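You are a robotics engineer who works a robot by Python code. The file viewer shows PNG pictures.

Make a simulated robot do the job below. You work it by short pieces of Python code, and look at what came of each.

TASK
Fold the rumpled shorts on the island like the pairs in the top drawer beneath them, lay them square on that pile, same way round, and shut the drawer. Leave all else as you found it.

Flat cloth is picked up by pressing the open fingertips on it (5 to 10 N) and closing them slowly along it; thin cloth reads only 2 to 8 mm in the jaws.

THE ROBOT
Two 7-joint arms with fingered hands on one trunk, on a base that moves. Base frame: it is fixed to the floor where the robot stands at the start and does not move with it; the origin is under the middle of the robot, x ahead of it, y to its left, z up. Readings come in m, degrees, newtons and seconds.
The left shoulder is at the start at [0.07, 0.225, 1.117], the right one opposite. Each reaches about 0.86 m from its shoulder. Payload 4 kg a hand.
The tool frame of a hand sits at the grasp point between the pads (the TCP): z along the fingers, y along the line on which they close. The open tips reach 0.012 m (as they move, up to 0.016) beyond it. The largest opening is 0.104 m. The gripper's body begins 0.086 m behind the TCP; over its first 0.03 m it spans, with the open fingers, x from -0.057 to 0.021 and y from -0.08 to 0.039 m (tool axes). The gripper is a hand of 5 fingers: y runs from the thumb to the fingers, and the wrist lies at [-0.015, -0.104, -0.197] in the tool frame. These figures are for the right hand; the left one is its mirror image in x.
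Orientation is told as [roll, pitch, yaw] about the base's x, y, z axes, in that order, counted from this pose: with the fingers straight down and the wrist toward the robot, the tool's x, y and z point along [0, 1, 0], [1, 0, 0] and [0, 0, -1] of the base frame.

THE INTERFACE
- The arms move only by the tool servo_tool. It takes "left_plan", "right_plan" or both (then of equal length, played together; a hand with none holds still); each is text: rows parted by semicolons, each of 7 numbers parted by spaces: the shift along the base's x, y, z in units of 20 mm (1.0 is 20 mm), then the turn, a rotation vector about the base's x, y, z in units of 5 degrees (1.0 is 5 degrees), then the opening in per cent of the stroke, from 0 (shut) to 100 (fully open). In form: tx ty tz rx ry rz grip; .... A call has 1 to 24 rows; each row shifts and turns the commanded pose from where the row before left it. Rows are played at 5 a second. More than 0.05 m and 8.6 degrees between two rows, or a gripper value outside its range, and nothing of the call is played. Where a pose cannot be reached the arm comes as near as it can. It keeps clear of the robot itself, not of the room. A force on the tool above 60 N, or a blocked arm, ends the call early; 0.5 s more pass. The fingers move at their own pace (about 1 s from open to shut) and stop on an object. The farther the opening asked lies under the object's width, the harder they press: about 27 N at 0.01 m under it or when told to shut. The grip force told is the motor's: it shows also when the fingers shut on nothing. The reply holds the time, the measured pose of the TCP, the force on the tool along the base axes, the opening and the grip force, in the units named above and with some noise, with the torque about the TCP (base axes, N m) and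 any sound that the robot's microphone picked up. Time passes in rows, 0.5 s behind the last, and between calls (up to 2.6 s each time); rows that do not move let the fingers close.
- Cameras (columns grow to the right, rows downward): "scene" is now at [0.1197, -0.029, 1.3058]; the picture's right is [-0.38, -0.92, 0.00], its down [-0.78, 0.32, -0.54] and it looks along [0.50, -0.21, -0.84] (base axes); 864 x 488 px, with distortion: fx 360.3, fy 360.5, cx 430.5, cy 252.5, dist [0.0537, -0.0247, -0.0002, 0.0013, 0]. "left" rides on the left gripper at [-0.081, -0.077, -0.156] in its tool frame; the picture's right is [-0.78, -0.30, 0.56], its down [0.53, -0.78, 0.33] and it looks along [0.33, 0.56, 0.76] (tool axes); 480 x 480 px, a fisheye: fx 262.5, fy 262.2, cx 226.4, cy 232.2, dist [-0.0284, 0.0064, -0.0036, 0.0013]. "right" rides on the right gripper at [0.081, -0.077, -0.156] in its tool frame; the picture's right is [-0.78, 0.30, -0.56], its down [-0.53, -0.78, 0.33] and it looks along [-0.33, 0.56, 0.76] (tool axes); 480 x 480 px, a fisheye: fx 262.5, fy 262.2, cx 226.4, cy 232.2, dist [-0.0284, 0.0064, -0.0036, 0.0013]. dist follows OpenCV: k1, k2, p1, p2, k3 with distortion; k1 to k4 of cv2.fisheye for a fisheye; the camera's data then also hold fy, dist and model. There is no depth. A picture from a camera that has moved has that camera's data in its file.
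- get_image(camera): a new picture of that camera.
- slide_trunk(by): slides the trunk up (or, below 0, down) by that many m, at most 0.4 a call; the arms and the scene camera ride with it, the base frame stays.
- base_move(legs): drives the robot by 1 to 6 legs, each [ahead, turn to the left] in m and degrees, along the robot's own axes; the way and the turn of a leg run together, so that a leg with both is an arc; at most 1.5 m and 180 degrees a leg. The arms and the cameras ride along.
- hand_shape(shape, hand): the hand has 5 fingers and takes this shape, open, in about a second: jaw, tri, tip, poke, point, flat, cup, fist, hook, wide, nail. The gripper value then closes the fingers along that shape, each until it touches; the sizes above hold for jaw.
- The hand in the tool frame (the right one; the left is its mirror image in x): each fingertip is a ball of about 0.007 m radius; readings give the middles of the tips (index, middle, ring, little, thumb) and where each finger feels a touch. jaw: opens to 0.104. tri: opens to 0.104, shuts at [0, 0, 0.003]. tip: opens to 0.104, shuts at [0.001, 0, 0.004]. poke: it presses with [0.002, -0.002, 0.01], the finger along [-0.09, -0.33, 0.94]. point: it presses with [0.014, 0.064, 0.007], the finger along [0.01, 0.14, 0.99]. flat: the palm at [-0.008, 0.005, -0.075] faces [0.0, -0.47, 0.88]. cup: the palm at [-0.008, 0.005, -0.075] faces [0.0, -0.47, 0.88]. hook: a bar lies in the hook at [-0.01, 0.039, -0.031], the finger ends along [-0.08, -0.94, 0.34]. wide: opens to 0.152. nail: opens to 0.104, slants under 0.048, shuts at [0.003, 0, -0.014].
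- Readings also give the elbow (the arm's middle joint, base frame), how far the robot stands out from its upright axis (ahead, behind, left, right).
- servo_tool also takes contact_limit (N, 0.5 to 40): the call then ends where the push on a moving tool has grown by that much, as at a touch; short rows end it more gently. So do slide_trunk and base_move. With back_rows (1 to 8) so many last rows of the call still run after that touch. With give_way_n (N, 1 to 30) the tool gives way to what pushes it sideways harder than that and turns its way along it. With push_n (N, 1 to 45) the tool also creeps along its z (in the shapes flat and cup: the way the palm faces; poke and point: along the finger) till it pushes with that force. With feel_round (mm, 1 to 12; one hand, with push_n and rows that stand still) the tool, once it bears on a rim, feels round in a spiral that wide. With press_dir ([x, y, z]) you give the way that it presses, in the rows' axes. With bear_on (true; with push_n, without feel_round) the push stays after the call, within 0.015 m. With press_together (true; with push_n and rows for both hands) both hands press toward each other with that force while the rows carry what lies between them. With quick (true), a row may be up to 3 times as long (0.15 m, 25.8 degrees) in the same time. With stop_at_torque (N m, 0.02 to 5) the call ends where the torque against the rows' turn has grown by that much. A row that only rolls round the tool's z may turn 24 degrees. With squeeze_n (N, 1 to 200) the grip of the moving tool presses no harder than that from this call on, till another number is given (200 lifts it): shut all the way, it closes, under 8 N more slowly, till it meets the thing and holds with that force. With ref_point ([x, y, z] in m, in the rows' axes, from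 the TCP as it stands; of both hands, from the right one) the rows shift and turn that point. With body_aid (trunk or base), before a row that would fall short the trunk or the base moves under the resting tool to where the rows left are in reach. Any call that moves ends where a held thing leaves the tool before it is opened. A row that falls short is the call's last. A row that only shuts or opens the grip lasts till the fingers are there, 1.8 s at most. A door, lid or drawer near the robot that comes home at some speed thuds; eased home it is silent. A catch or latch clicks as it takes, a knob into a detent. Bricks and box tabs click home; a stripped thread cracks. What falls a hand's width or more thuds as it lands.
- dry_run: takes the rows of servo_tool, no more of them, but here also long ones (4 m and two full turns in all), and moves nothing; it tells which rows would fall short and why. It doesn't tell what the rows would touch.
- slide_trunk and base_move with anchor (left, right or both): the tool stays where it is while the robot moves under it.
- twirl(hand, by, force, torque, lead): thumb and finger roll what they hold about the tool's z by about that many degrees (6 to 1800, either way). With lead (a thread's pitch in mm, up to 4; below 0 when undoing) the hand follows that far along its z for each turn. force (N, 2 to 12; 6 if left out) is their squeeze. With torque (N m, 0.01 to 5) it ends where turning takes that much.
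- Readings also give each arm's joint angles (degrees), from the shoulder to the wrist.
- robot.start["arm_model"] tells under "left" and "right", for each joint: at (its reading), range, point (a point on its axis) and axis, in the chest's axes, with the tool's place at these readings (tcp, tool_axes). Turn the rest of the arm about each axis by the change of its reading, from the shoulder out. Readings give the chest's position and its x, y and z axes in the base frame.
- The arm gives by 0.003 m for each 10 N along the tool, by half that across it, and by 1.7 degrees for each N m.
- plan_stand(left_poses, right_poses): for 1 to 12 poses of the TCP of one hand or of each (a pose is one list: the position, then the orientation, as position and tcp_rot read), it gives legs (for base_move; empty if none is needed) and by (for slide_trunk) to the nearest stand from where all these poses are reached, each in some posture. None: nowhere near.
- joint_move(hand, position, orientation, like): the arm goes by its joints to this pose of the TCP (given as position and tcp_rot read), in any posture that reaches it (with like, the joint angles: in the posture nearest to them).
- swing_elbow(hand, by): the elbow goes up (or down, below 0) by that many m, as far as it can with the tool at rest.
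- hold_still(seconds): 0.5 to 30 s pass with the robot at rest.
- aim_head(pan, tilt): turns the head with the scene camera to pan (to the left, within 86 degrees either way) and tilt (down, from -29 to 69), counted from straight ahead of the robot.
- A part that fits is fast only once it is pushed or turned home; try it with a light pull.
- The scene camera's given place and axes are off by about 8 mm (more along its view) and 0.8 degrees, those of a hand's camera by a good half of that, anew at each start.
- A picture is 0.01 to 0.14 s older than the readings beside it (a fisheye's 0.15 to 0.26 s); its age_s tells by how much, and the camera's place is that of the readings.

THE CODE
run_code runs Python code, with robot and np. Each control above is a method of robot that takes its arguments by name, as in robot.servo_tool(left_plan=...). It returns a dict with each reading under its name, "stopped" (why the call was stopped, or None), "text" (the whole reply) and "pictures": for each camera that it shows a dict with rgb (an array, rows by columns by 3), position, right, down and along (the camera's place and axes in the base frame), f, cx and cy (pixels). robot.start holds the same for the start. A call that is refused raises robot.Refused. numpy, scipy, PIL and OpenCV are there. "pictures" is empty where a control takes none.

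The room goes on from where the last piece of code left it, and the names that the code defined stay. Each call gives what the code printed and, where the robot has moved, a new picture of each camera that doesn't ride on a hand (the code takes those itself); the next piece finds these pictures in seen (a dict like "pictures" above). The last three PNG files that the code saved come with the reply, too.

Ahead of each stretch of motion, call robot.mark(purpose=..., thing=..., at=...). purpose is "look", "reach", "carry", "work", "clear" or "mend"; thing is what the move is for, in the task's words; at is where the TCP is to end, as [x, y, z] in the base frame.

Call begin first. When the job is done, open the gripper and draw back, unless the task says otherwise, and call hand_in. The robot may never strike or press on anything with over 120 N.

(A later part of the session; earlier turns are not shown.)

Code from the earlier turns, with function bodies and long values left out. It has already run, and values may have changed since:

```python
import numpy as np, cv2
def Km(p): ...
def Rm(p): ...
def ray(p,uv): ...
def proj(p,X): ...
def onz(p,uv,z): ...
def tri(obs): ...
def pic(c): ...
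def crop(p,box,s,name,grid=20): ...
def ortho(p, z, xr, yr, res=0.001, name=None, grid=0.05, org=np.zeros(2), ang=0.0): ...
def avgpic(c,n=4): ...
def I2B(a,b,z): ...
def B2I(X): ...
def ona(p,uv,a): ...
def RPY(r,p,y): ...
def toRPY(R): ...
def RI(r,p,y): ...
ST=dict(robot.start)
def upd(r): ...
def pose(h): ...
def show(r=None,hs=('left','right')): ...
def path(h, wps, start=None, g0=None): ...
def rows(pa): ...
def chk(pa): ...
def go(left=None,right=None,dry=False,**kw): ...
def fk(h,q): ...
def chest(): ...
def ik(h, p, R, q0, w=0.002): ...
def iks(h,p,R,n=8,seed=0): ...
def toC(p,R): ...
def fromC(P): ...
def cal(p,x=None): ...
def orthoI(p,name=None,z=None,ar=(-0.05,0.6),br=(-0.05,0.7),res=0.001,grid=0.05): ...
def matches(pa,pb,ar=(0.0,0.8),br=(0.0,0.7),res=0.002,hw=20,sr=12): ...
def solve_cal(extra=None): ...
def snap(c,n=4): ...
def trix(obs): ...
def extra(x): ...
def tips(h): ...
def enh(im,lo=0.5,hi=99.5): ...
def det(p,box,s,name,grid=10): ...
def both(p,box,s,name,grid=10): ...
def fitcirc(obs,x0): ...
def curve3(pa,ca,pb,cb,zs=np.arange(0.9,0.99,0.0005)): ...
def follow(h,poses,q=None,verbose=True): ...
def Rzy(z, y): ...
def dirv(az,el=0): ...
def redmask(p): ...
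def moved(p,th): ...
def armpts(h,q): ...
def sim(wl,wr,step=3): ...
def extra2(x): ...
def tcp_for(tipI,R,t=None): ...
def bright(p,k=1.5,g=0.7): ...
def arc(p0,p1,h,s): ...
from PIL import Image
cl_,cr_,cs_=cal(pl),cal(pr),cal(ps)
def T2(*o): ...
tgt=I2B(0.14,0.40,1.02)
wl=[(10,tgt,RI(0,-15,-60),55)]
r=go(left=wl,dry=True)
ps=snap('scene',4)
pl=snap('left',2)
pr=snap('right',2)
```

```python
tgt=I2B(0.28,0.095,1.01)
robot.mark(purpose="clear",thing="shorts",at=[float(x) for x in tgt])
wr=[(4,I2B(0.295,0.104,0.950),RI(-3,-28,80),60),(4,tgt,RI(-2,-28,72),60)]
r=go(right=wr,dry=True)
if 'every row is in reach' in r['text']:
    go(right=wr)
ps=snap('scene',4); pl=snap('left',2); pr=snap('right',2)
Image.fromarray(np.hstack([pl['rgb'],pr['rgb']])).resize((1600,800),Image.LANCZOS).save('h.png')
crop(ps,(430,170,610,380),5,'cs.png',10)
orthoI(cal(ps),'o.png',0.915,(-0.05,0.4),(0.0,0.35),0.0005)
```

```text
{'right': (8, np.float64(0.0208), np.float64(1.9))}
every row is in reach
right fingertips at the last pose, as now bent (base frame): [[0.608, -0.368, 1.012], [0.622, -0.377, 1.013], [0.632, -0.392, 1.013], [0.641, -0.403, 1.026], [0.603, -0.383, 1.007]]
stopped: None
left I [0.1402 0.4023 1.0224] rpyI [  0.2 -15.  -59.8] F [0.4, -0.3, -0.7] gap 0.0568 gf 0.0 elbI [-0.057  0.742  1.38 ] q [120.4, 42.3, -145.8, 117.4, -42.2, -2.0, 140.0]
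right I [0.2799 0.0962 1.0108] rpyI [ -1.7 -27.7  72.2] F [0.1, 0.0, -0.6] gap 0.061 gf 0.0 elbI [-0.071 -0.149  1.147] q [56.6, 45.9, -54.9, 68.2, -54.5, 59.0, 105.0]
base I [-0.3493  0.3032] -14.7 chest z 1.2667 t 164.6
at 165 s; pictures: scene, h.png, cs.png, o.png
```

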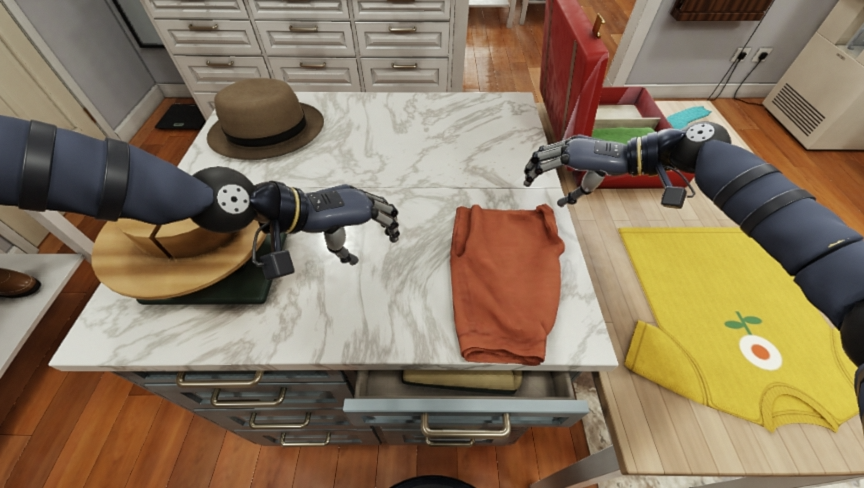

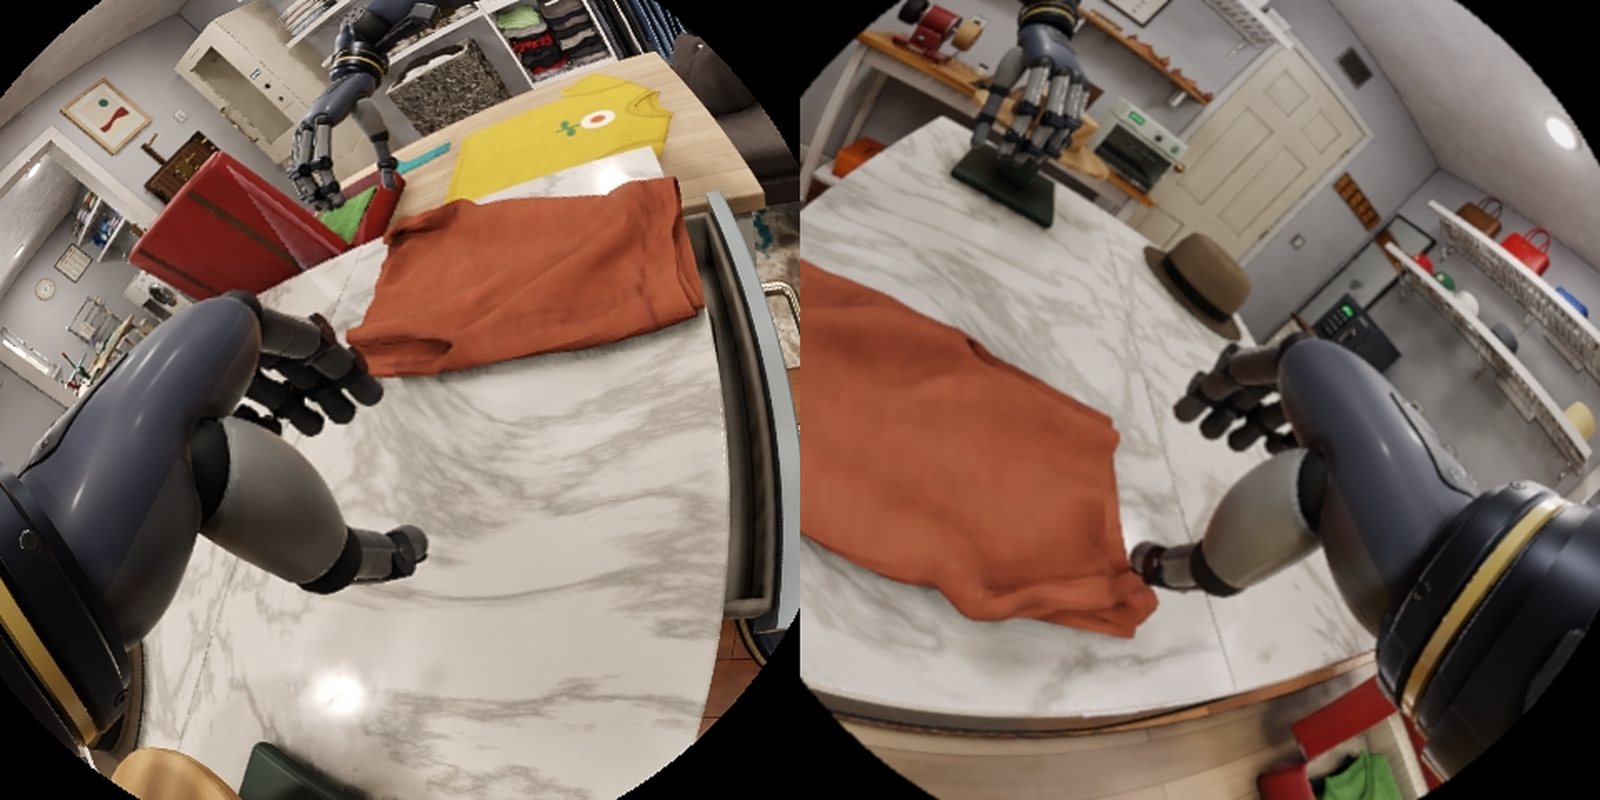

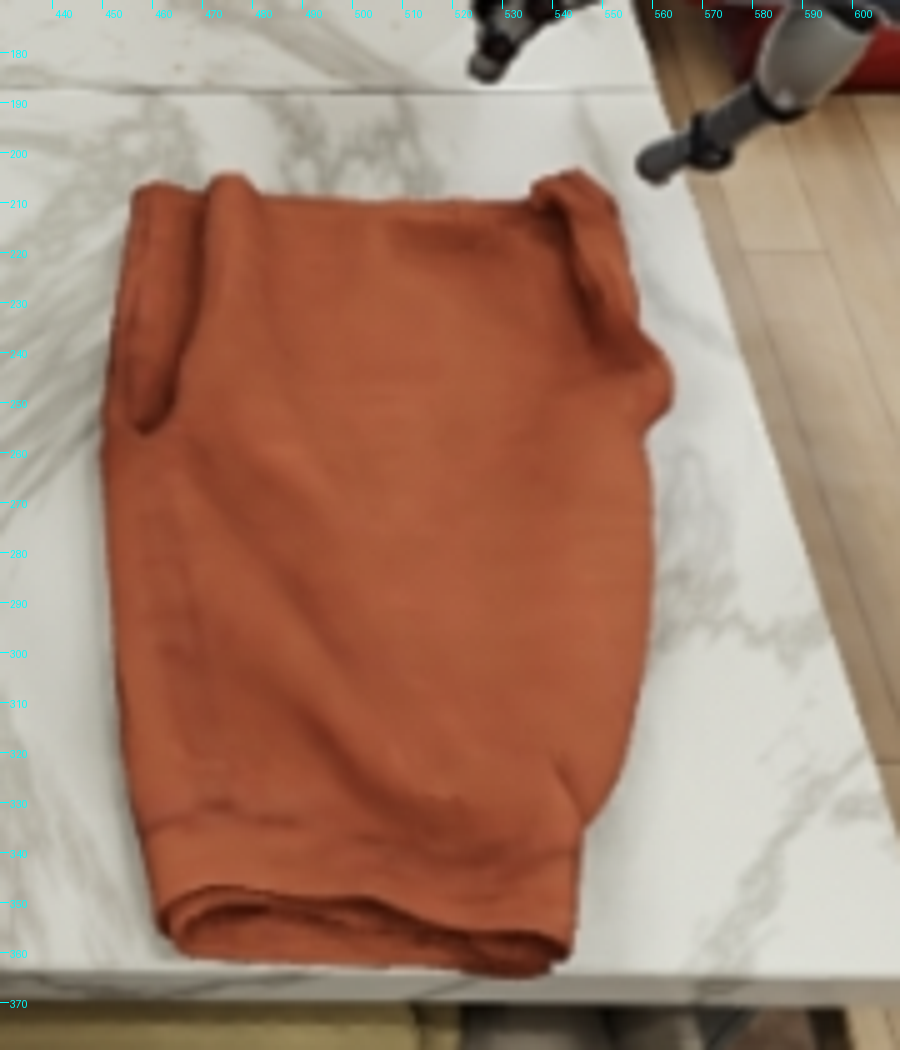

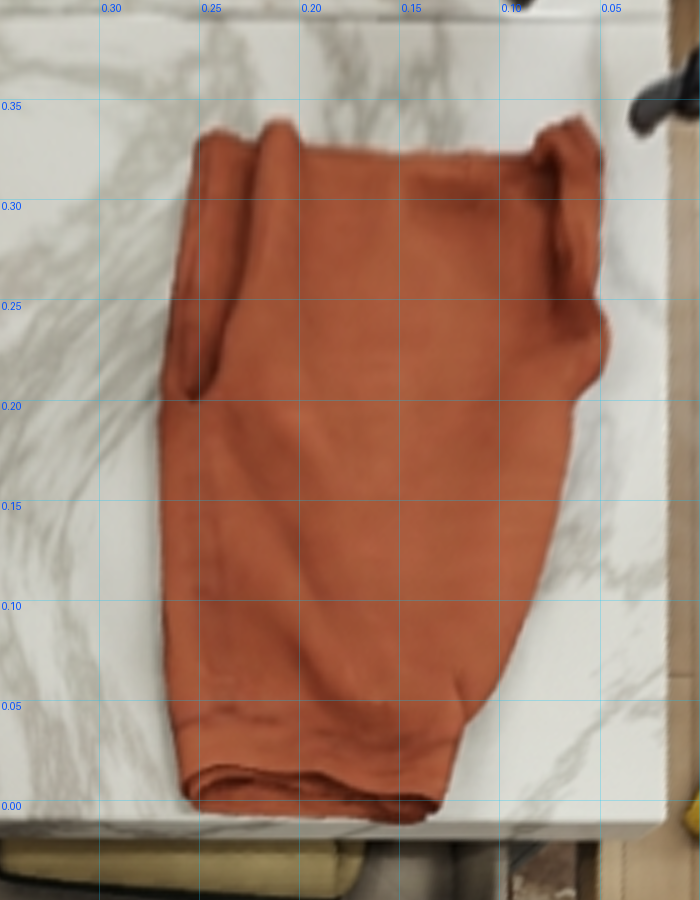

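```python
pr=snap('right',6); pl=snap('left',6); ps=snap('scene',6)
crop(pr,(40,300,240,400),6,'cr.png',10)
crop(pl,(190,90,430,240),6,'cl.png',10)
crop(ps,(520,195,580,265),14,'cs.png',5)
```

```text
at 165 s; pictures: cr.png, cl.png, cs.png
```

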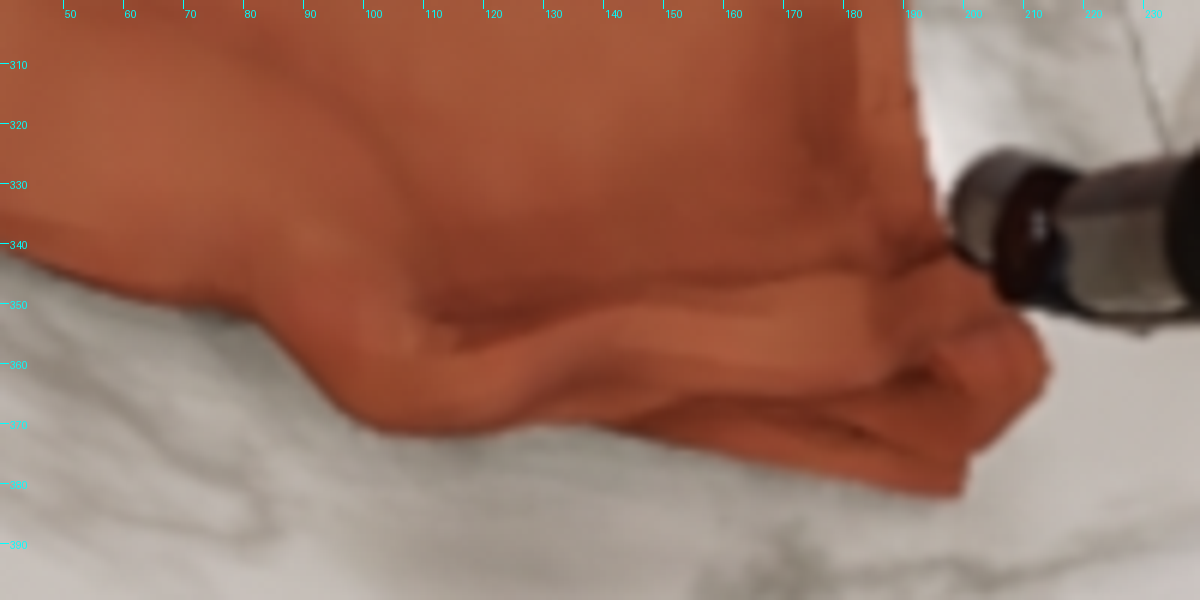

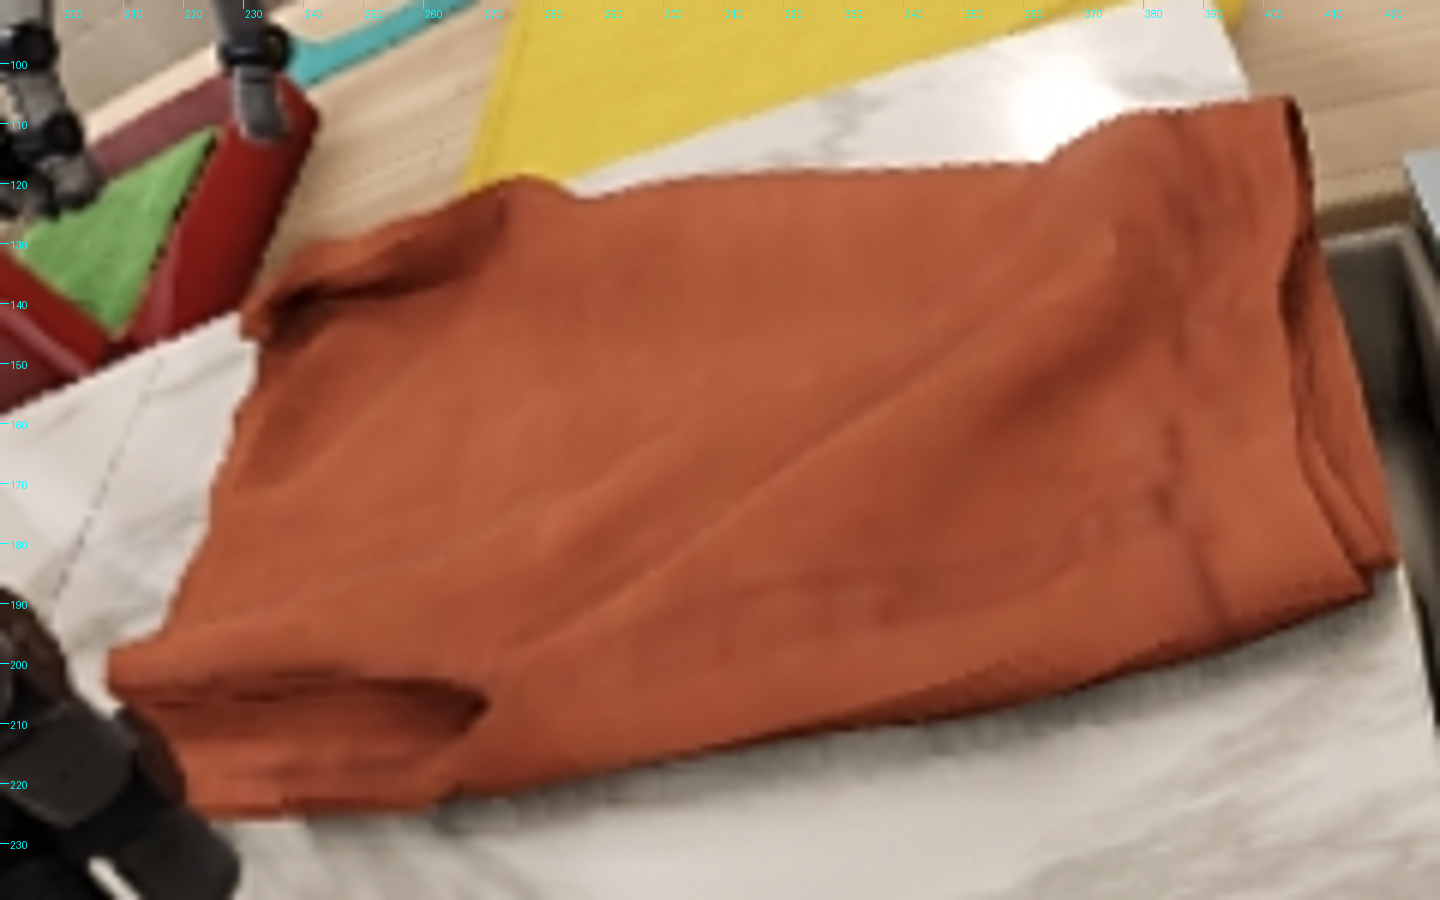

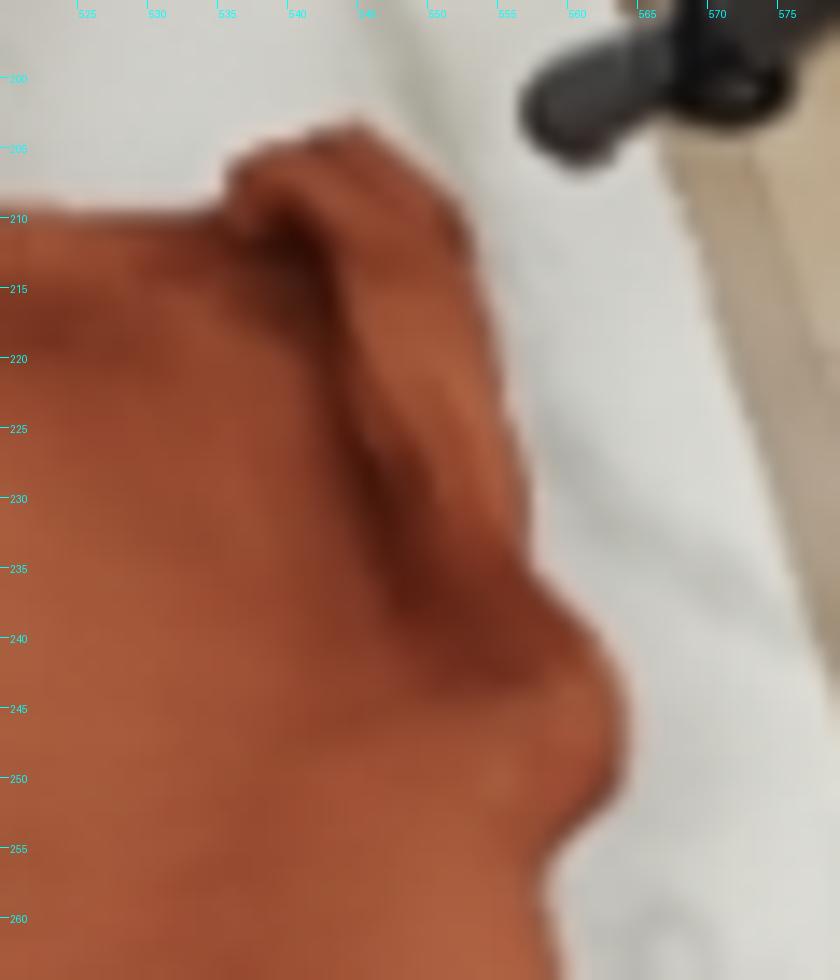

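```python
cl_,cr_,cs_=cal(pl),cal(pr),cal(ps)
for nm,c in (('l',cl_),('r',cr_),('s',cs_)): print(nm,np.round(B2I(np.array(c['position'])),3))
print('tip',T2((cs_,(535.7,208)),(cr_,(197,341.5)),(cl_,(230,145))))
print('crest end',T2((cs_,(545,203.3)),(cr_,(213,355))))
print('bump',T2((cs_,(561,244)),(cr_,(110,360)),(cl_,(276,119))))
print('lower corner',np.round(B2I(onz(cr_,(199.5,382),0.904)),3))
print('inner top hem',T2((cs_,(475,204.5)),(cl_,(207.5,200))))
print('crotch',T2((cs_,(458.5,256)),(cl_,(271,207))))
print('waist top right',T2((cs_,(543.5,358)),(cl_,(404,105.5))))
print('waist spine',T2((cs_,(461,353)),(cl_,(417.5,188))))
print('waist low left',T2((cs_,(467,360)),(cl_,(422,183))))
# flap edge curve
for uv in [(541,211),(543,216),(544.5,222),(547,227),(550,232)]:
    for z in (0.925,0.935):
        X=onz(cs_,uv,z); print(uv,z,np.round(B2I(X),3),np.round(proj(cr_,X),1),np.round(proj(cl_,X),1))
```

```text
l [0.016 0.458 1.147]
r [ 0.147 -0.013  1.117]
s [-0.216  0.308  1.472]
tip (array([0.3098, 0.0901, 0.9339]), ([array([ 0.3, -0.1]), array([ 2.9, -1.4]), array([1.6, 0.4])],))
crest end (array([0.3171, 0.0718, 0.9397]), ([array([-0.,  0.]), array([ 0.1, -0. ])],))
bump (array([0.2148, 0.0584, 0.9334]), ([array([0.7, 0.1]), array([-0.8, -0.8]), array([-0.5,  0.4])],))
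lower corner [[0.323 0.054 0.904]]
inner top hem (array([0.3318, 0.2128, 0.9231]), ([array([-0.1, -0.2]), array([ 0.3, -0. ])],))
crotch (array([0.1977, 0.2538, 0.9178]), ([array([0. , 0.3]), array([-0.4, -0.1])],))
waist top right (array([-0.0098,  0.1374,  0.9374]), ([array([-0.2,  0.5]), array([-0.5, -0.2])],))
waist spine (array([0.0058, 0.2603, 0.9129]), ([array([-0.7,  1.3]), array([-1.8, -1. ])],))
waist low left (array([-0.0023,  0.2502,  0.9071]), ([array([-0.3,  0.7]), array([-0.9, -0.5])],))
(541, 211) 0.925 [[0.31  0.078 0.925]] [[196.9 354.5]] [[236.  144.4]]
(541, 211) 0.935 [[0.3   0.082 0.935]] [[194.2 346.1]] [[236.2 140.8]]
(543, 216) 0.925 [[0.295 0.076 0.925]] [[185.5 354.7]] [[241.7 141.7]]
(543, 216) 0.935 [[0.286 0.08  0.935]] [[182.4 346. ]] [[242. 138.]]
(544.5, 222) 0.925 [[0.279 0.076 0.925]] [[170.8 353. ]] [[248.4 139. ]]
(544.5, 222) 0.935 [[0.27  0.081 0.935]] [[167.3 343.8]] [[248.7 135.3]]
(547, 227) 0.925 [[0.265 0.074 0.925]] [[158.5 353.7]] [[254.3 136.1]]
(547, 227) 0.935 [[0.257 0.078 0.935]] [[154.6 344.1]] [[254.6 132.2]]
(550, 232) 0.925 [[0.252 0.071 0.925]] [[145.8 355.3]] [[260.3 132.8]]
(550, 232) 0.935 [[0.244 0.075 0.935]] [[141.6 345.4]] [[260.6 129. ]]
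at 165 s; pictures: none, as the robot has not moved
```

```python
p,R=pose('right'); tp=np.array(tips('right'))
tl=(R.T@(tp[4]-p)); print('thumb in tool',tl)
Rb=RI(-2,-22,72)
def th(a,b,z,R=Rb): return I2B(a,b,z)-R@tl
wr=[(4,th(0.298,0.115,0.965),Rb,60),(3,th(0.298,0.113,0.925),Rb,60),(3,th(0.298,0.085,0.927),Rb,60),(3,th(0.298,0.06,0.932),Rb,60),(3,th(0.298,0.03,0.931),Rb,60),(4,th(0.28,0.015,0.985),Rb,60)]
r=go(right=wr,dry=True)
if 'every row is in reach' in r['text']:
    robot.mark(purpose="work",thing="shorts",at=[float(x) for x in wr[-2][1]])
    go(right=wr)
ps=snap('scene',4); pl=snap('left',2); pr=snap('right',2)
Image.fromarray(np.hstack([pl['rgb'],pr['rgb']])).resize((1600,800),Image.LANCZOS).save('h.png')
crop(ps,(430,170,610,380),5,'cs.png',10)
orthoI(cal(ps),'o.png',0.915,(-0.05,0.4),(0.0,0.35),0.0005)
```

```text
thumb in tool [ 0.0001 -0.0397  0.0031]
{'right': (20, np.float64(0.0233), np.float64(1.4))}
every row is in reach
right fingertips at the last pose, as now bent (base frame): [[0.619, -0.396, 1.012], [0.633, -0.405, 1.013], [0.647, -0.416, 1.016], [0.657, -0.426, 1.03], [0.585, -0.459, 0.985]]
stopped: None
left I [0.1396 0.4021 1.0227] rpyI [  0.2 -15.  -59.8] F [-0.2, 0.2, 0.2] gap 0.0568 gf 0.0 elbI [-0.057  0.742  1.38 ] q [120.4, 42.3, -145.8, 117.4, -42.2, -2.0, 140.0]
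right I [0.291  0.0477 1.0012] rpyI [ -2.5 -22.3  72.3] F [-0.8, -0.9, 0.4] gap 0.061 gf 0.1 elbI [-0.065 -0.148  1.16 ] q [60.4, 45.9, -56.9, 60.1, -56.4, 65.0, 102.0]
base I [-0.3493  0.3032] -14.7 chest z 1.267 t 168.9
at 169 s; pictures: scene, h.png, cs.png, o.png
```

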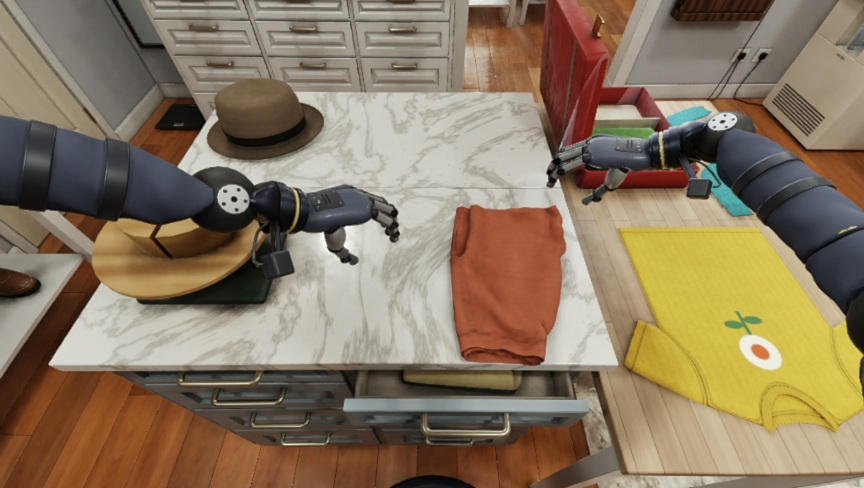

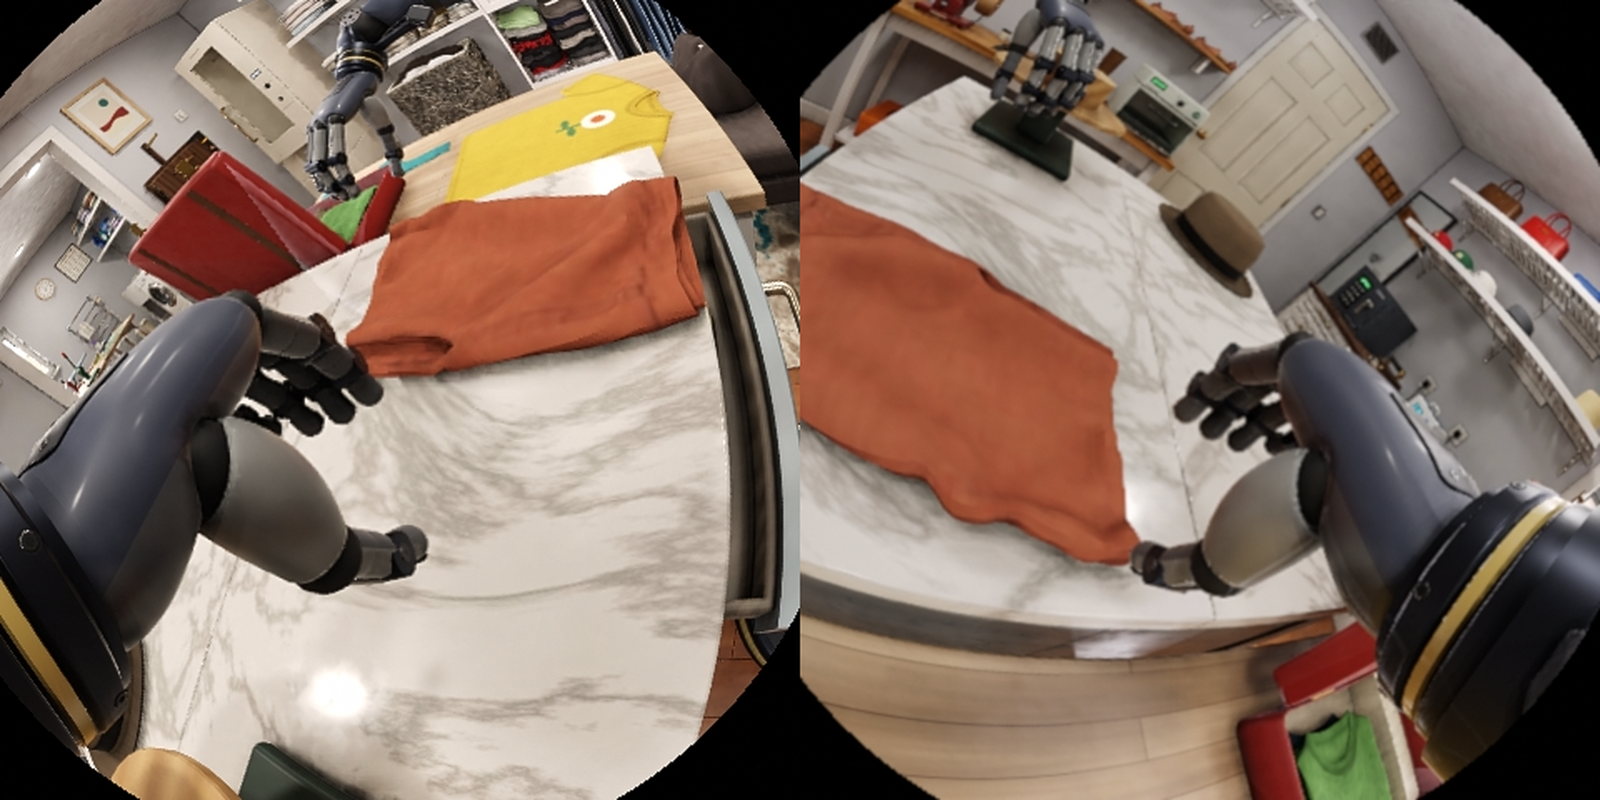

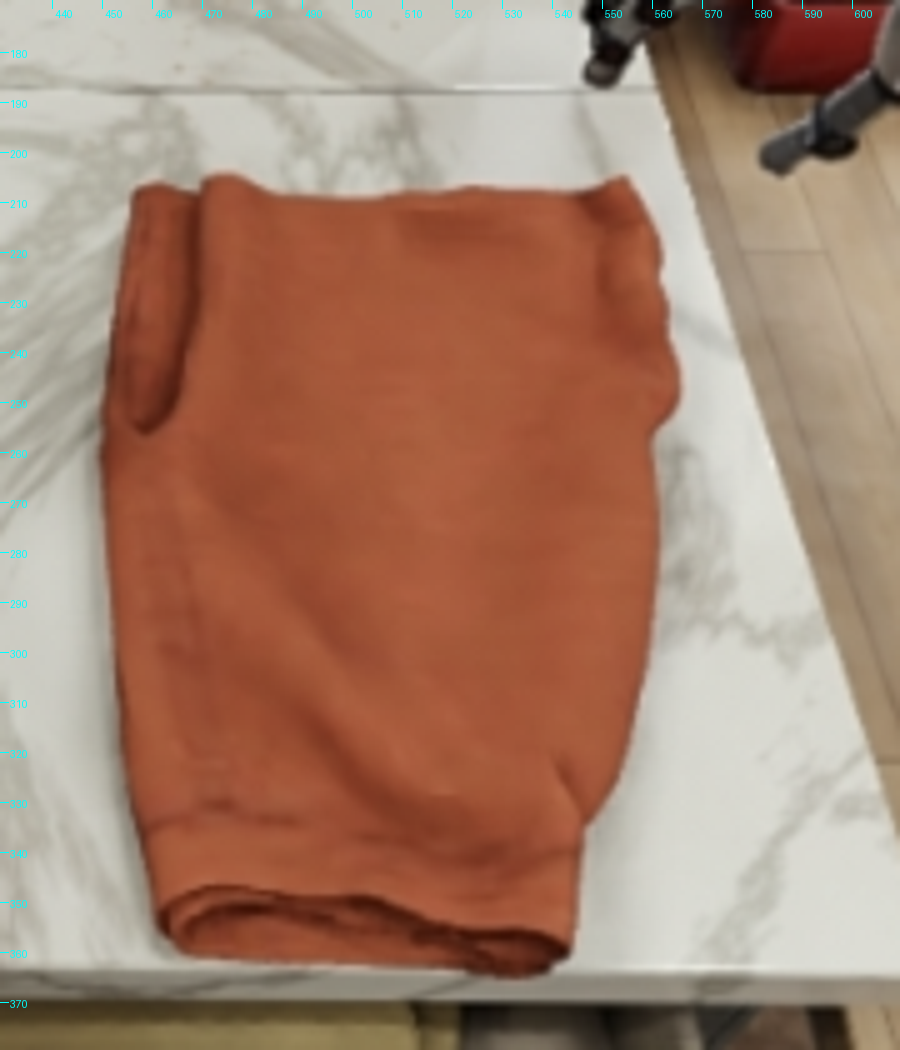

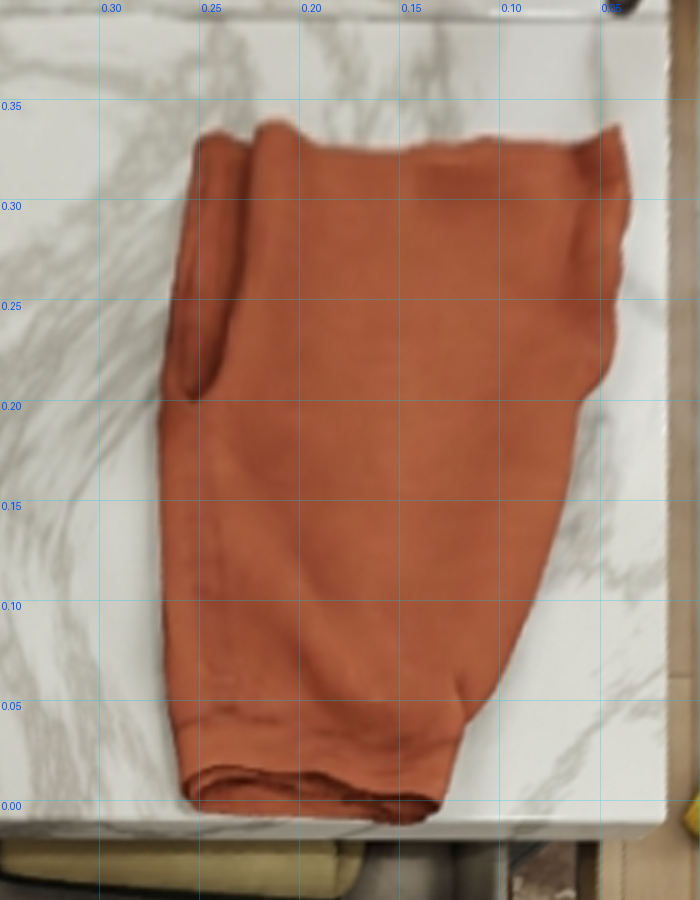

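```python
def tipl(g):  # index/middle mean and thumb in tool frame (right hand)
    g=g/100
    return np.array([-0.0025,0.007+0.052*g,0.004]),np.array([0,-0.008-0.052*g,0.003])
def from_tips(f,t,b):
    # f,t: (a,z) of finger and thumb tip centres -> TCP, R, grip
    d=np.array(f)-np.array(t); sep=np.hypot(*d); g=(sep-0.015)/0.104*100
    pitch=-np.degrees(np.arctan2(d[1],d[0]))-np.degrees(0.001/sep)
    R=RI(0,pitch,0); fl,tl=tipl(g)
    p=I2B(f[0],b-0.0025,f[1])-R@fl
    return p,R,g,pitch
for f,t in [((0.030,0.915),(-0.022,0.886)),((0.02,0.915),(-0.02,0.886)),((0.01,0.915),(-0.018,0.886)),((0.0,0.915),(-0.018,0.887)),((-0.003,0.916),(-0.016,0.898))]:
    p,R,g,pt=from_tips(f,t,0.187); print(np.round(B2I(p),4),round(g,1),round(pt,1))
p0,R0,g0,pt0=from_tips((0.030,0.915),(-0.022,0.886),0.187)
wr=[(14,p0+I2B(0,0,0.06)-I2B(0.012,0,0),RI(0,-40,0),g0),(5,p0+np.array([0,0,0.012]),R0,g0)]
r=go(right=wr,dry=True)
print(ST['chest position'], ST['trunk travel left (down, up)'])
print(robot.start['arm_model']['right'])
# counter edge check
cl_,cr_,cs_=cal(pl),cal(pr),cal(ps)
for uv in [(440,363.3),(580,364.5)]: print(np.round(B2I(onz(cs_,uv,0.9)),4))
for uv in [(395,100),(424,190),(431,230)]: print(np.round(B2I(onz(cl_,uv,0.9)),4))
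```

```text
[0.0027 0.187  0.9038] 42.8 -30.1
[-0.0017  0.187   0.9036] 33.1 -37.1
[-0.0062  0.187   0.9032] 24.3 -47.4
[-0.0117  0.187   0.9032] 17.6 -59.0
[-0.0122  0.187   0.9093] 6.9 -56.7
{'right': (19, np.float64(0.0416), np.float64(5.2))}
right hand would fall short: row 9, 10, 11, 12, 13 (row 9: joint 4 at its end (1 is at the shoulder); short by 0.017 m and 4.0 degrees; another posture of the arm reaches the last pose; with body_aid the robot looks for a place from which the rows are in reach)
right fingertips at the last pose, as now bent (base frame): [[0.397, -0.224, 0.932], [0.393, -0.241, 0.932], [0.387, -0.257, 0.935], [0.378, -0.27, 0.947], [0.331, -0.212, 0.895]]
[0.0493, -0.0165, 1.267] [-0.763, 0.177]
{'at': [1.09, 144.52, -30.73, 134.24, 65.91, -6.54, 68.99], 'range': [[-66.0, 170.0], [-23.0, 147.0], [-147.0, 147.0], [2.0, 144.0], [-164.0, 164.0], [-115.0, 115.0], [-172.0, 172.0]], 'point': [[0.0698, -0.1549, 0.0001], [0.0698, -0.2249, 0.0001], [0.0683, -0.2823, 0.0807], [0.0819, -0.4247, 0.2632], [0.1564, -0.4282, 0.1947], [0.2893, -0.4058, 0.0327], [0.3225, -0.4057, -0.0112]], 'axis': [[0.0, -1.0, 0.0001], [-0.9998, 0.0, -0.0193], [-0.0157, -0.5803, 0.8142], [0.5013, 0.7, 0.5086], [0.6308, 0.1067, -0.7686], [0.7453, -0.3589, 0.5619], [0.6021, 0.0003, -0.7984]], 'slides': [False, False, False, False, False, False, False], 'tcp': [0.3938, -0.3907, -0.1645], 'tool_axes': [[0.0001, 1.0, 0.0005], [1.0, -0.0001, 0.0003], [0.0003, 0.0005, -1.0]]}
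[[-0.0043  0.2927  0.9   ]]
[[-0.0051  0.0693  0.9   ]]
[[-0.0048  0.0594  0.9   ]]
[[-0.0052  0.256   0.9   ]]
[[-0.0049  0.3088  0.9   ]]
at 169 s; pictures: scene
```

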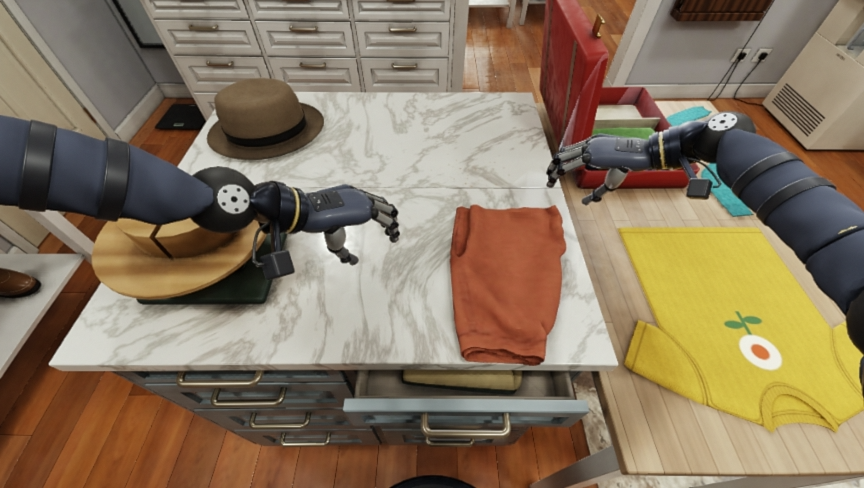

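```python
def V(a,b,z): return I2B(a,b,z)-I2B(0,0,0)
def wrist(p,R): return B2I(p+R@np.array([-0.015,-0.104,-0.197]))
SH=np.array([-0.281,0.078,1.267])
appr=[(8,I2B(0.12,0.13,0.99),RI(0,-50,30),50),(6,I2B(0.004,0.187,0.955),RI(0,-45,0),g0),(4,p0+V(0,0,0.012),R0,g0)]
r=go(right=appr,dry=True)
for w in appr: print(np.round(wrist(w[1],w[2]),3),np.linalg.norm(wrist(w[1],w[2])-SH))
def foldpath(a0=-0.012,z0=0.909,a1=0.32,z1=0.945,H=0.115,pt0=-57,pt1=15,n=22,b0=0.187,b1=0.187):
    W=[]
    for i in range(1,n+1):
        s=i/n; u=0.5-0.5*np.cos(np.pi*s)
        u=0.6*u+0.4*s
        a=a0+(a1-a0)*u; z=z0+(z1-z0)*u+H*np.sin(np.pi*u)**0.8
        k=np.clip((u-0.15)/0.75,0,1); k=k*k*(3-2*k)
        W.append((1,I2B(a,b0+(b1-b0)*u,z),RI(0,pt0+(pt1-pt0)*k,0),0))
    return W
W=foldpath()
for w in W: print(np.round(B2I(w[1]),3),np.round(np.linalg.norm(wrist(w[1],w[2])-SH),3))
seq=[(w[1],w[2]) for w in appr]+[from_tips(f,t,0.187)[:2] for f,t in [((0.030,0.915),(-0.022,0.886)),((0.01,0.915),(-0.018,0.886)),((-0.003,0.916),(-0.016,0.898))]]+[(w[1],w[2]) for w in W[1::2]]
follow('right',seq)
```

```text
{'right': (18, np.float64(0.0285), np.float64(6.1))}
every row is in reach
right fingertips at the last pose, as now bent (base frame): [[0.397, -0.224, 0.932], [0.393, -0.241, 0.932], [0.387, -0.257, 0.935], [0.378, -0.27, 0.947], [0.331, -0.212, 0.894]]
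[-0.061  0.008  1.037] 0.32582529092244156
[-0.209  0.172  1.021] 0.27327068782803304
[-0.186  0.172  1.034] 0.26854716376056353
[-0.005  0.187  0.923] 0.342
[0.004 0.187 0.936] 0.331
[0.015 0.187 0.95 ] 0.32
[0.028 0.187 0.965] 0.31
[0.043 0.187 0.98 ] 0.3
[0.059 0.187 0.995] 0.289
[0.076 0.187 1.009] 0.276
[0.095 0.187 1.021] 0.265
[0.114 0.187 1.031] 0.261
[0.134 0.187 1.038] 0.268
[0.154 0.187 1.042] 0.289
[0.174 0.187 1.043] 0.322
[0.194 0.187 1.04 ] 0.362
[0.213 0.187 1.034] 0.403
[0.232 0.187 1.026] 0.442
[0.249 0.187 1.016] 0.475
[0.265 0.187 1.004] 0.502
[0.28  0.187 0.992] 0.523
[0.293 0.187 0.98 ] 0.537
[0.304 0.187 0.969] 0.55
[0.313 0.187 0.957] 0.56
[0.32  0.187 0.945] 0.569
[0.12 0.13 0.99] [-14.  50. -17. 126. -29.  -8.  69.] err 0.0 0.0 margin 18 elbow,wrist [[-0.32, -0.17, 1.05], [-0.06, 0.01, 1.04]]
[0.   0.19 0.96] [-17.  37. -55. 137. -72. -65.  78.] err 0.0 0.0 margin 7 elbow,wrist [[-0.35, -0.11, 1.0], [-0.21, 0.17, 1.02]]
[0.   0.19 0.92] [-16.  33. -50. 138. -51. -67.  65.] err 0.0 0.0 margin 6 elbow,wrist [[-0.35, -0.09, 0.99], [-0.19, 0.17, 1.03]]
[0.   0.19 0.9 ] [-16.  34. -51. 136. -53. -66.  68.] err 0.0 0.0 margin 8 elbow,wrist [[-0.35, -0.09, 0.99], [-0.19, 0.17, 1.02]]
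[-0.01  0.19  0.9 ] [-16.  38. -59. 126. -83. -66.  92.] err 0.0 0.0 margin 18 elbow,wrist [[-0.35, -0.11, 1.0], [-0.22, 0.17, 0.96]]
[-0.01  0.19  0.91] [-15.  38. -63. 121. -96. -70. 102.] err 0.0 0.0 margin 23 elbow,wrist [[-0.34, -0.11, 1.0], [-0.23, 0.17, 0.93]]
[0.   0.19 0.94] [-15.  38. -60. 125. -92. -67.  97.] err 0.0 0.0 margin 19 elbow,wrist [[-0.34, -0.11, 1.0], [-0.22, 0.17, 0.96]]
[0.03 0.19 0.97] [-13.  37. -57. 130. -86. -64.  91.] err 0.0 0.0 margin 14 elbow,wrist [[-0.33, -0.11, 1.0], [-0.19, 0.17, 0.99]]
[0.06 0.19 1.  ] [-11.  34. -50. 134. -76. -60.  80.] err 0.0 0.0 margin 10 elbow,wrist [[-0.32, -0.09, 0.99], [-0.16, 0.17, 1.02]]
[0.09 0.19 1.02] [ -6.  27. -41. 138. -51. -60.  57.] err 0.0 0.0 margin 6 elbow,wrist [[-0.3, -0.06, 0.97], [-0.12, 0.17, 1.08]]
[0.13 0.19 1.04] [  7.  17. -32. 138. -23. -77.  35.] err 0.0 0.0 margin 6 elbow,wrist [[-0.23, -0.01, 0.95], [-0.06, 0.17, 1.15]]
[0.17 0.19 1.04] [ 25.  14. -29. 127.  -2. -97.  32.] err 0.0 0.0 margin 17 elbow,wrist [[-0.13, 0.01, 0.98], [0.02, 0.17, 1.2]]
[0.21 0.19 1.03] [  44.   21.  -37.  109.   21. -102.   41.] err 0.0 0.0 margin 13 elbow,wrist [[-0.05, -0.03, 1.05], [0.11, 0.17, 1.23]]
[0.25 0.19 1.02] [ 72.  31. -71.  91.  52. -85.  56.] err 0.0 0.0 margin 30 elbow,wrist [[-0.0, -0.07, 1.18], [0.18, 0.17, 1.23]]
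[0.28 0.19 0.99] [ 81.  27. -86.  78.  65. -74.  53.] err 0.0 0.0 margin 41 elbow,wrist [[0.02, -0.05, 1.22], [0.23, 0.17, 1.21]]
[0.3  0.19 0.97] [ 78.  24. -83.  69.  63. -72.  48.] err 0.0 0.0 margin 43 elbow,wrist [[0.02, -0.03, 1.2], [0.25, 0.17, 1.19]]
[0.32 0.19 0.95] [ 74.  20. -80.  62.  60. -71.  44.] err 0.0 0.0 margin 43 elbow,wrist [[0.02, -0.02, 1.18], [0.27, 0.17, 1.16]]
at 169 s; pictures: scene
```

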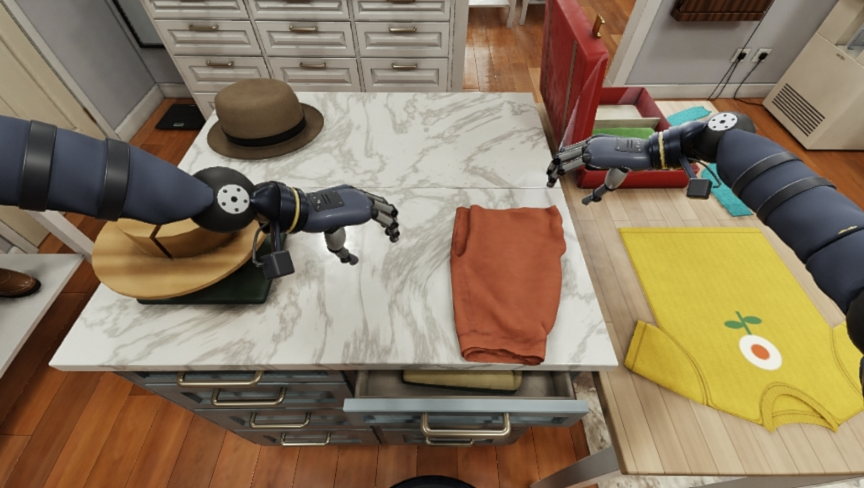

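```python
appr=[(8,I2B(0.12,0.13,1.0),RI(0,-52,30),50),(6,I2B(-0.006,0.187,0.985),RI(0,-53,0),g0),(5,p0+V(-0.005,0,0.018),RI(0,-32,0),g0)]
r=go(right=appr,dry=True)
if 'every row is in reach' in r['text']:
    robot.mark(purpose="reach",thing="shorts",at=[float(x) for x in p0])
    go(right=appr)
    print(np.round([B2I(t) for t in tips('right')],4))
ps=snap('scene',3); pl=snap('left',3); pr=snap('right',3)
Image.fromarray(np.hstack([pl['rgb'],pr['rgb']])).resize((1600,800),Image.LANCZOS).save('h.png')
crop(pl,(330,40,480,240),5,'cl.png',10)
crop(pr,(100,180,340,400),4,'cr.png',10)
```

```text
{'right': (19, np.float64(0.0302), np.float64(6.3))}
every row is in reach
right fingertips at the last pose, as now bent (base frame): [[0.392, -0.223, 0.939], [0.387, -0.239, 0.939], [0.381, -0.255, 0.942], [0.372, -0.268, 0.954], [0.326, -0.211, 0.9]]
stopped: None
left I [0.14   0.4022 1.0226] rpyI [  0.2 -15.  -59.8] F [0.1, 0.2, 0.8] gap 0.0568 gf 0.0 elbI [-0.057  0.742  1.38 ] q [120.5, 42.2, -145.9, 117.4, -42.2, -2.0, 140.0]
right I [-0.0032  0.1883  0.9217] rpyI [  0.4 -31.6  -0.6] F [-1.2, 0.2, 0.5] gap 0.0444 gf 0.1 elbI [-0.421 -0.043  0.991] q [-29.5, 22.8, -38.5, 138.3, -55.0, -54.2, 56.9]
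base I [-0.3493  0.3032] -14.7 chest z 1.2668 t 173.2
[[ 0.0234  0.1953  0.9329]
 [ 0.0236  0.1767  0.9336]
 [ 0.022   0.1594  0.9376]
 [ 0.0174  0.1454  0.9487]
 [-0.0264  0.188   0.9036]]
at 173 s; pictures: scene, h.png, cl.png, cr.png
```

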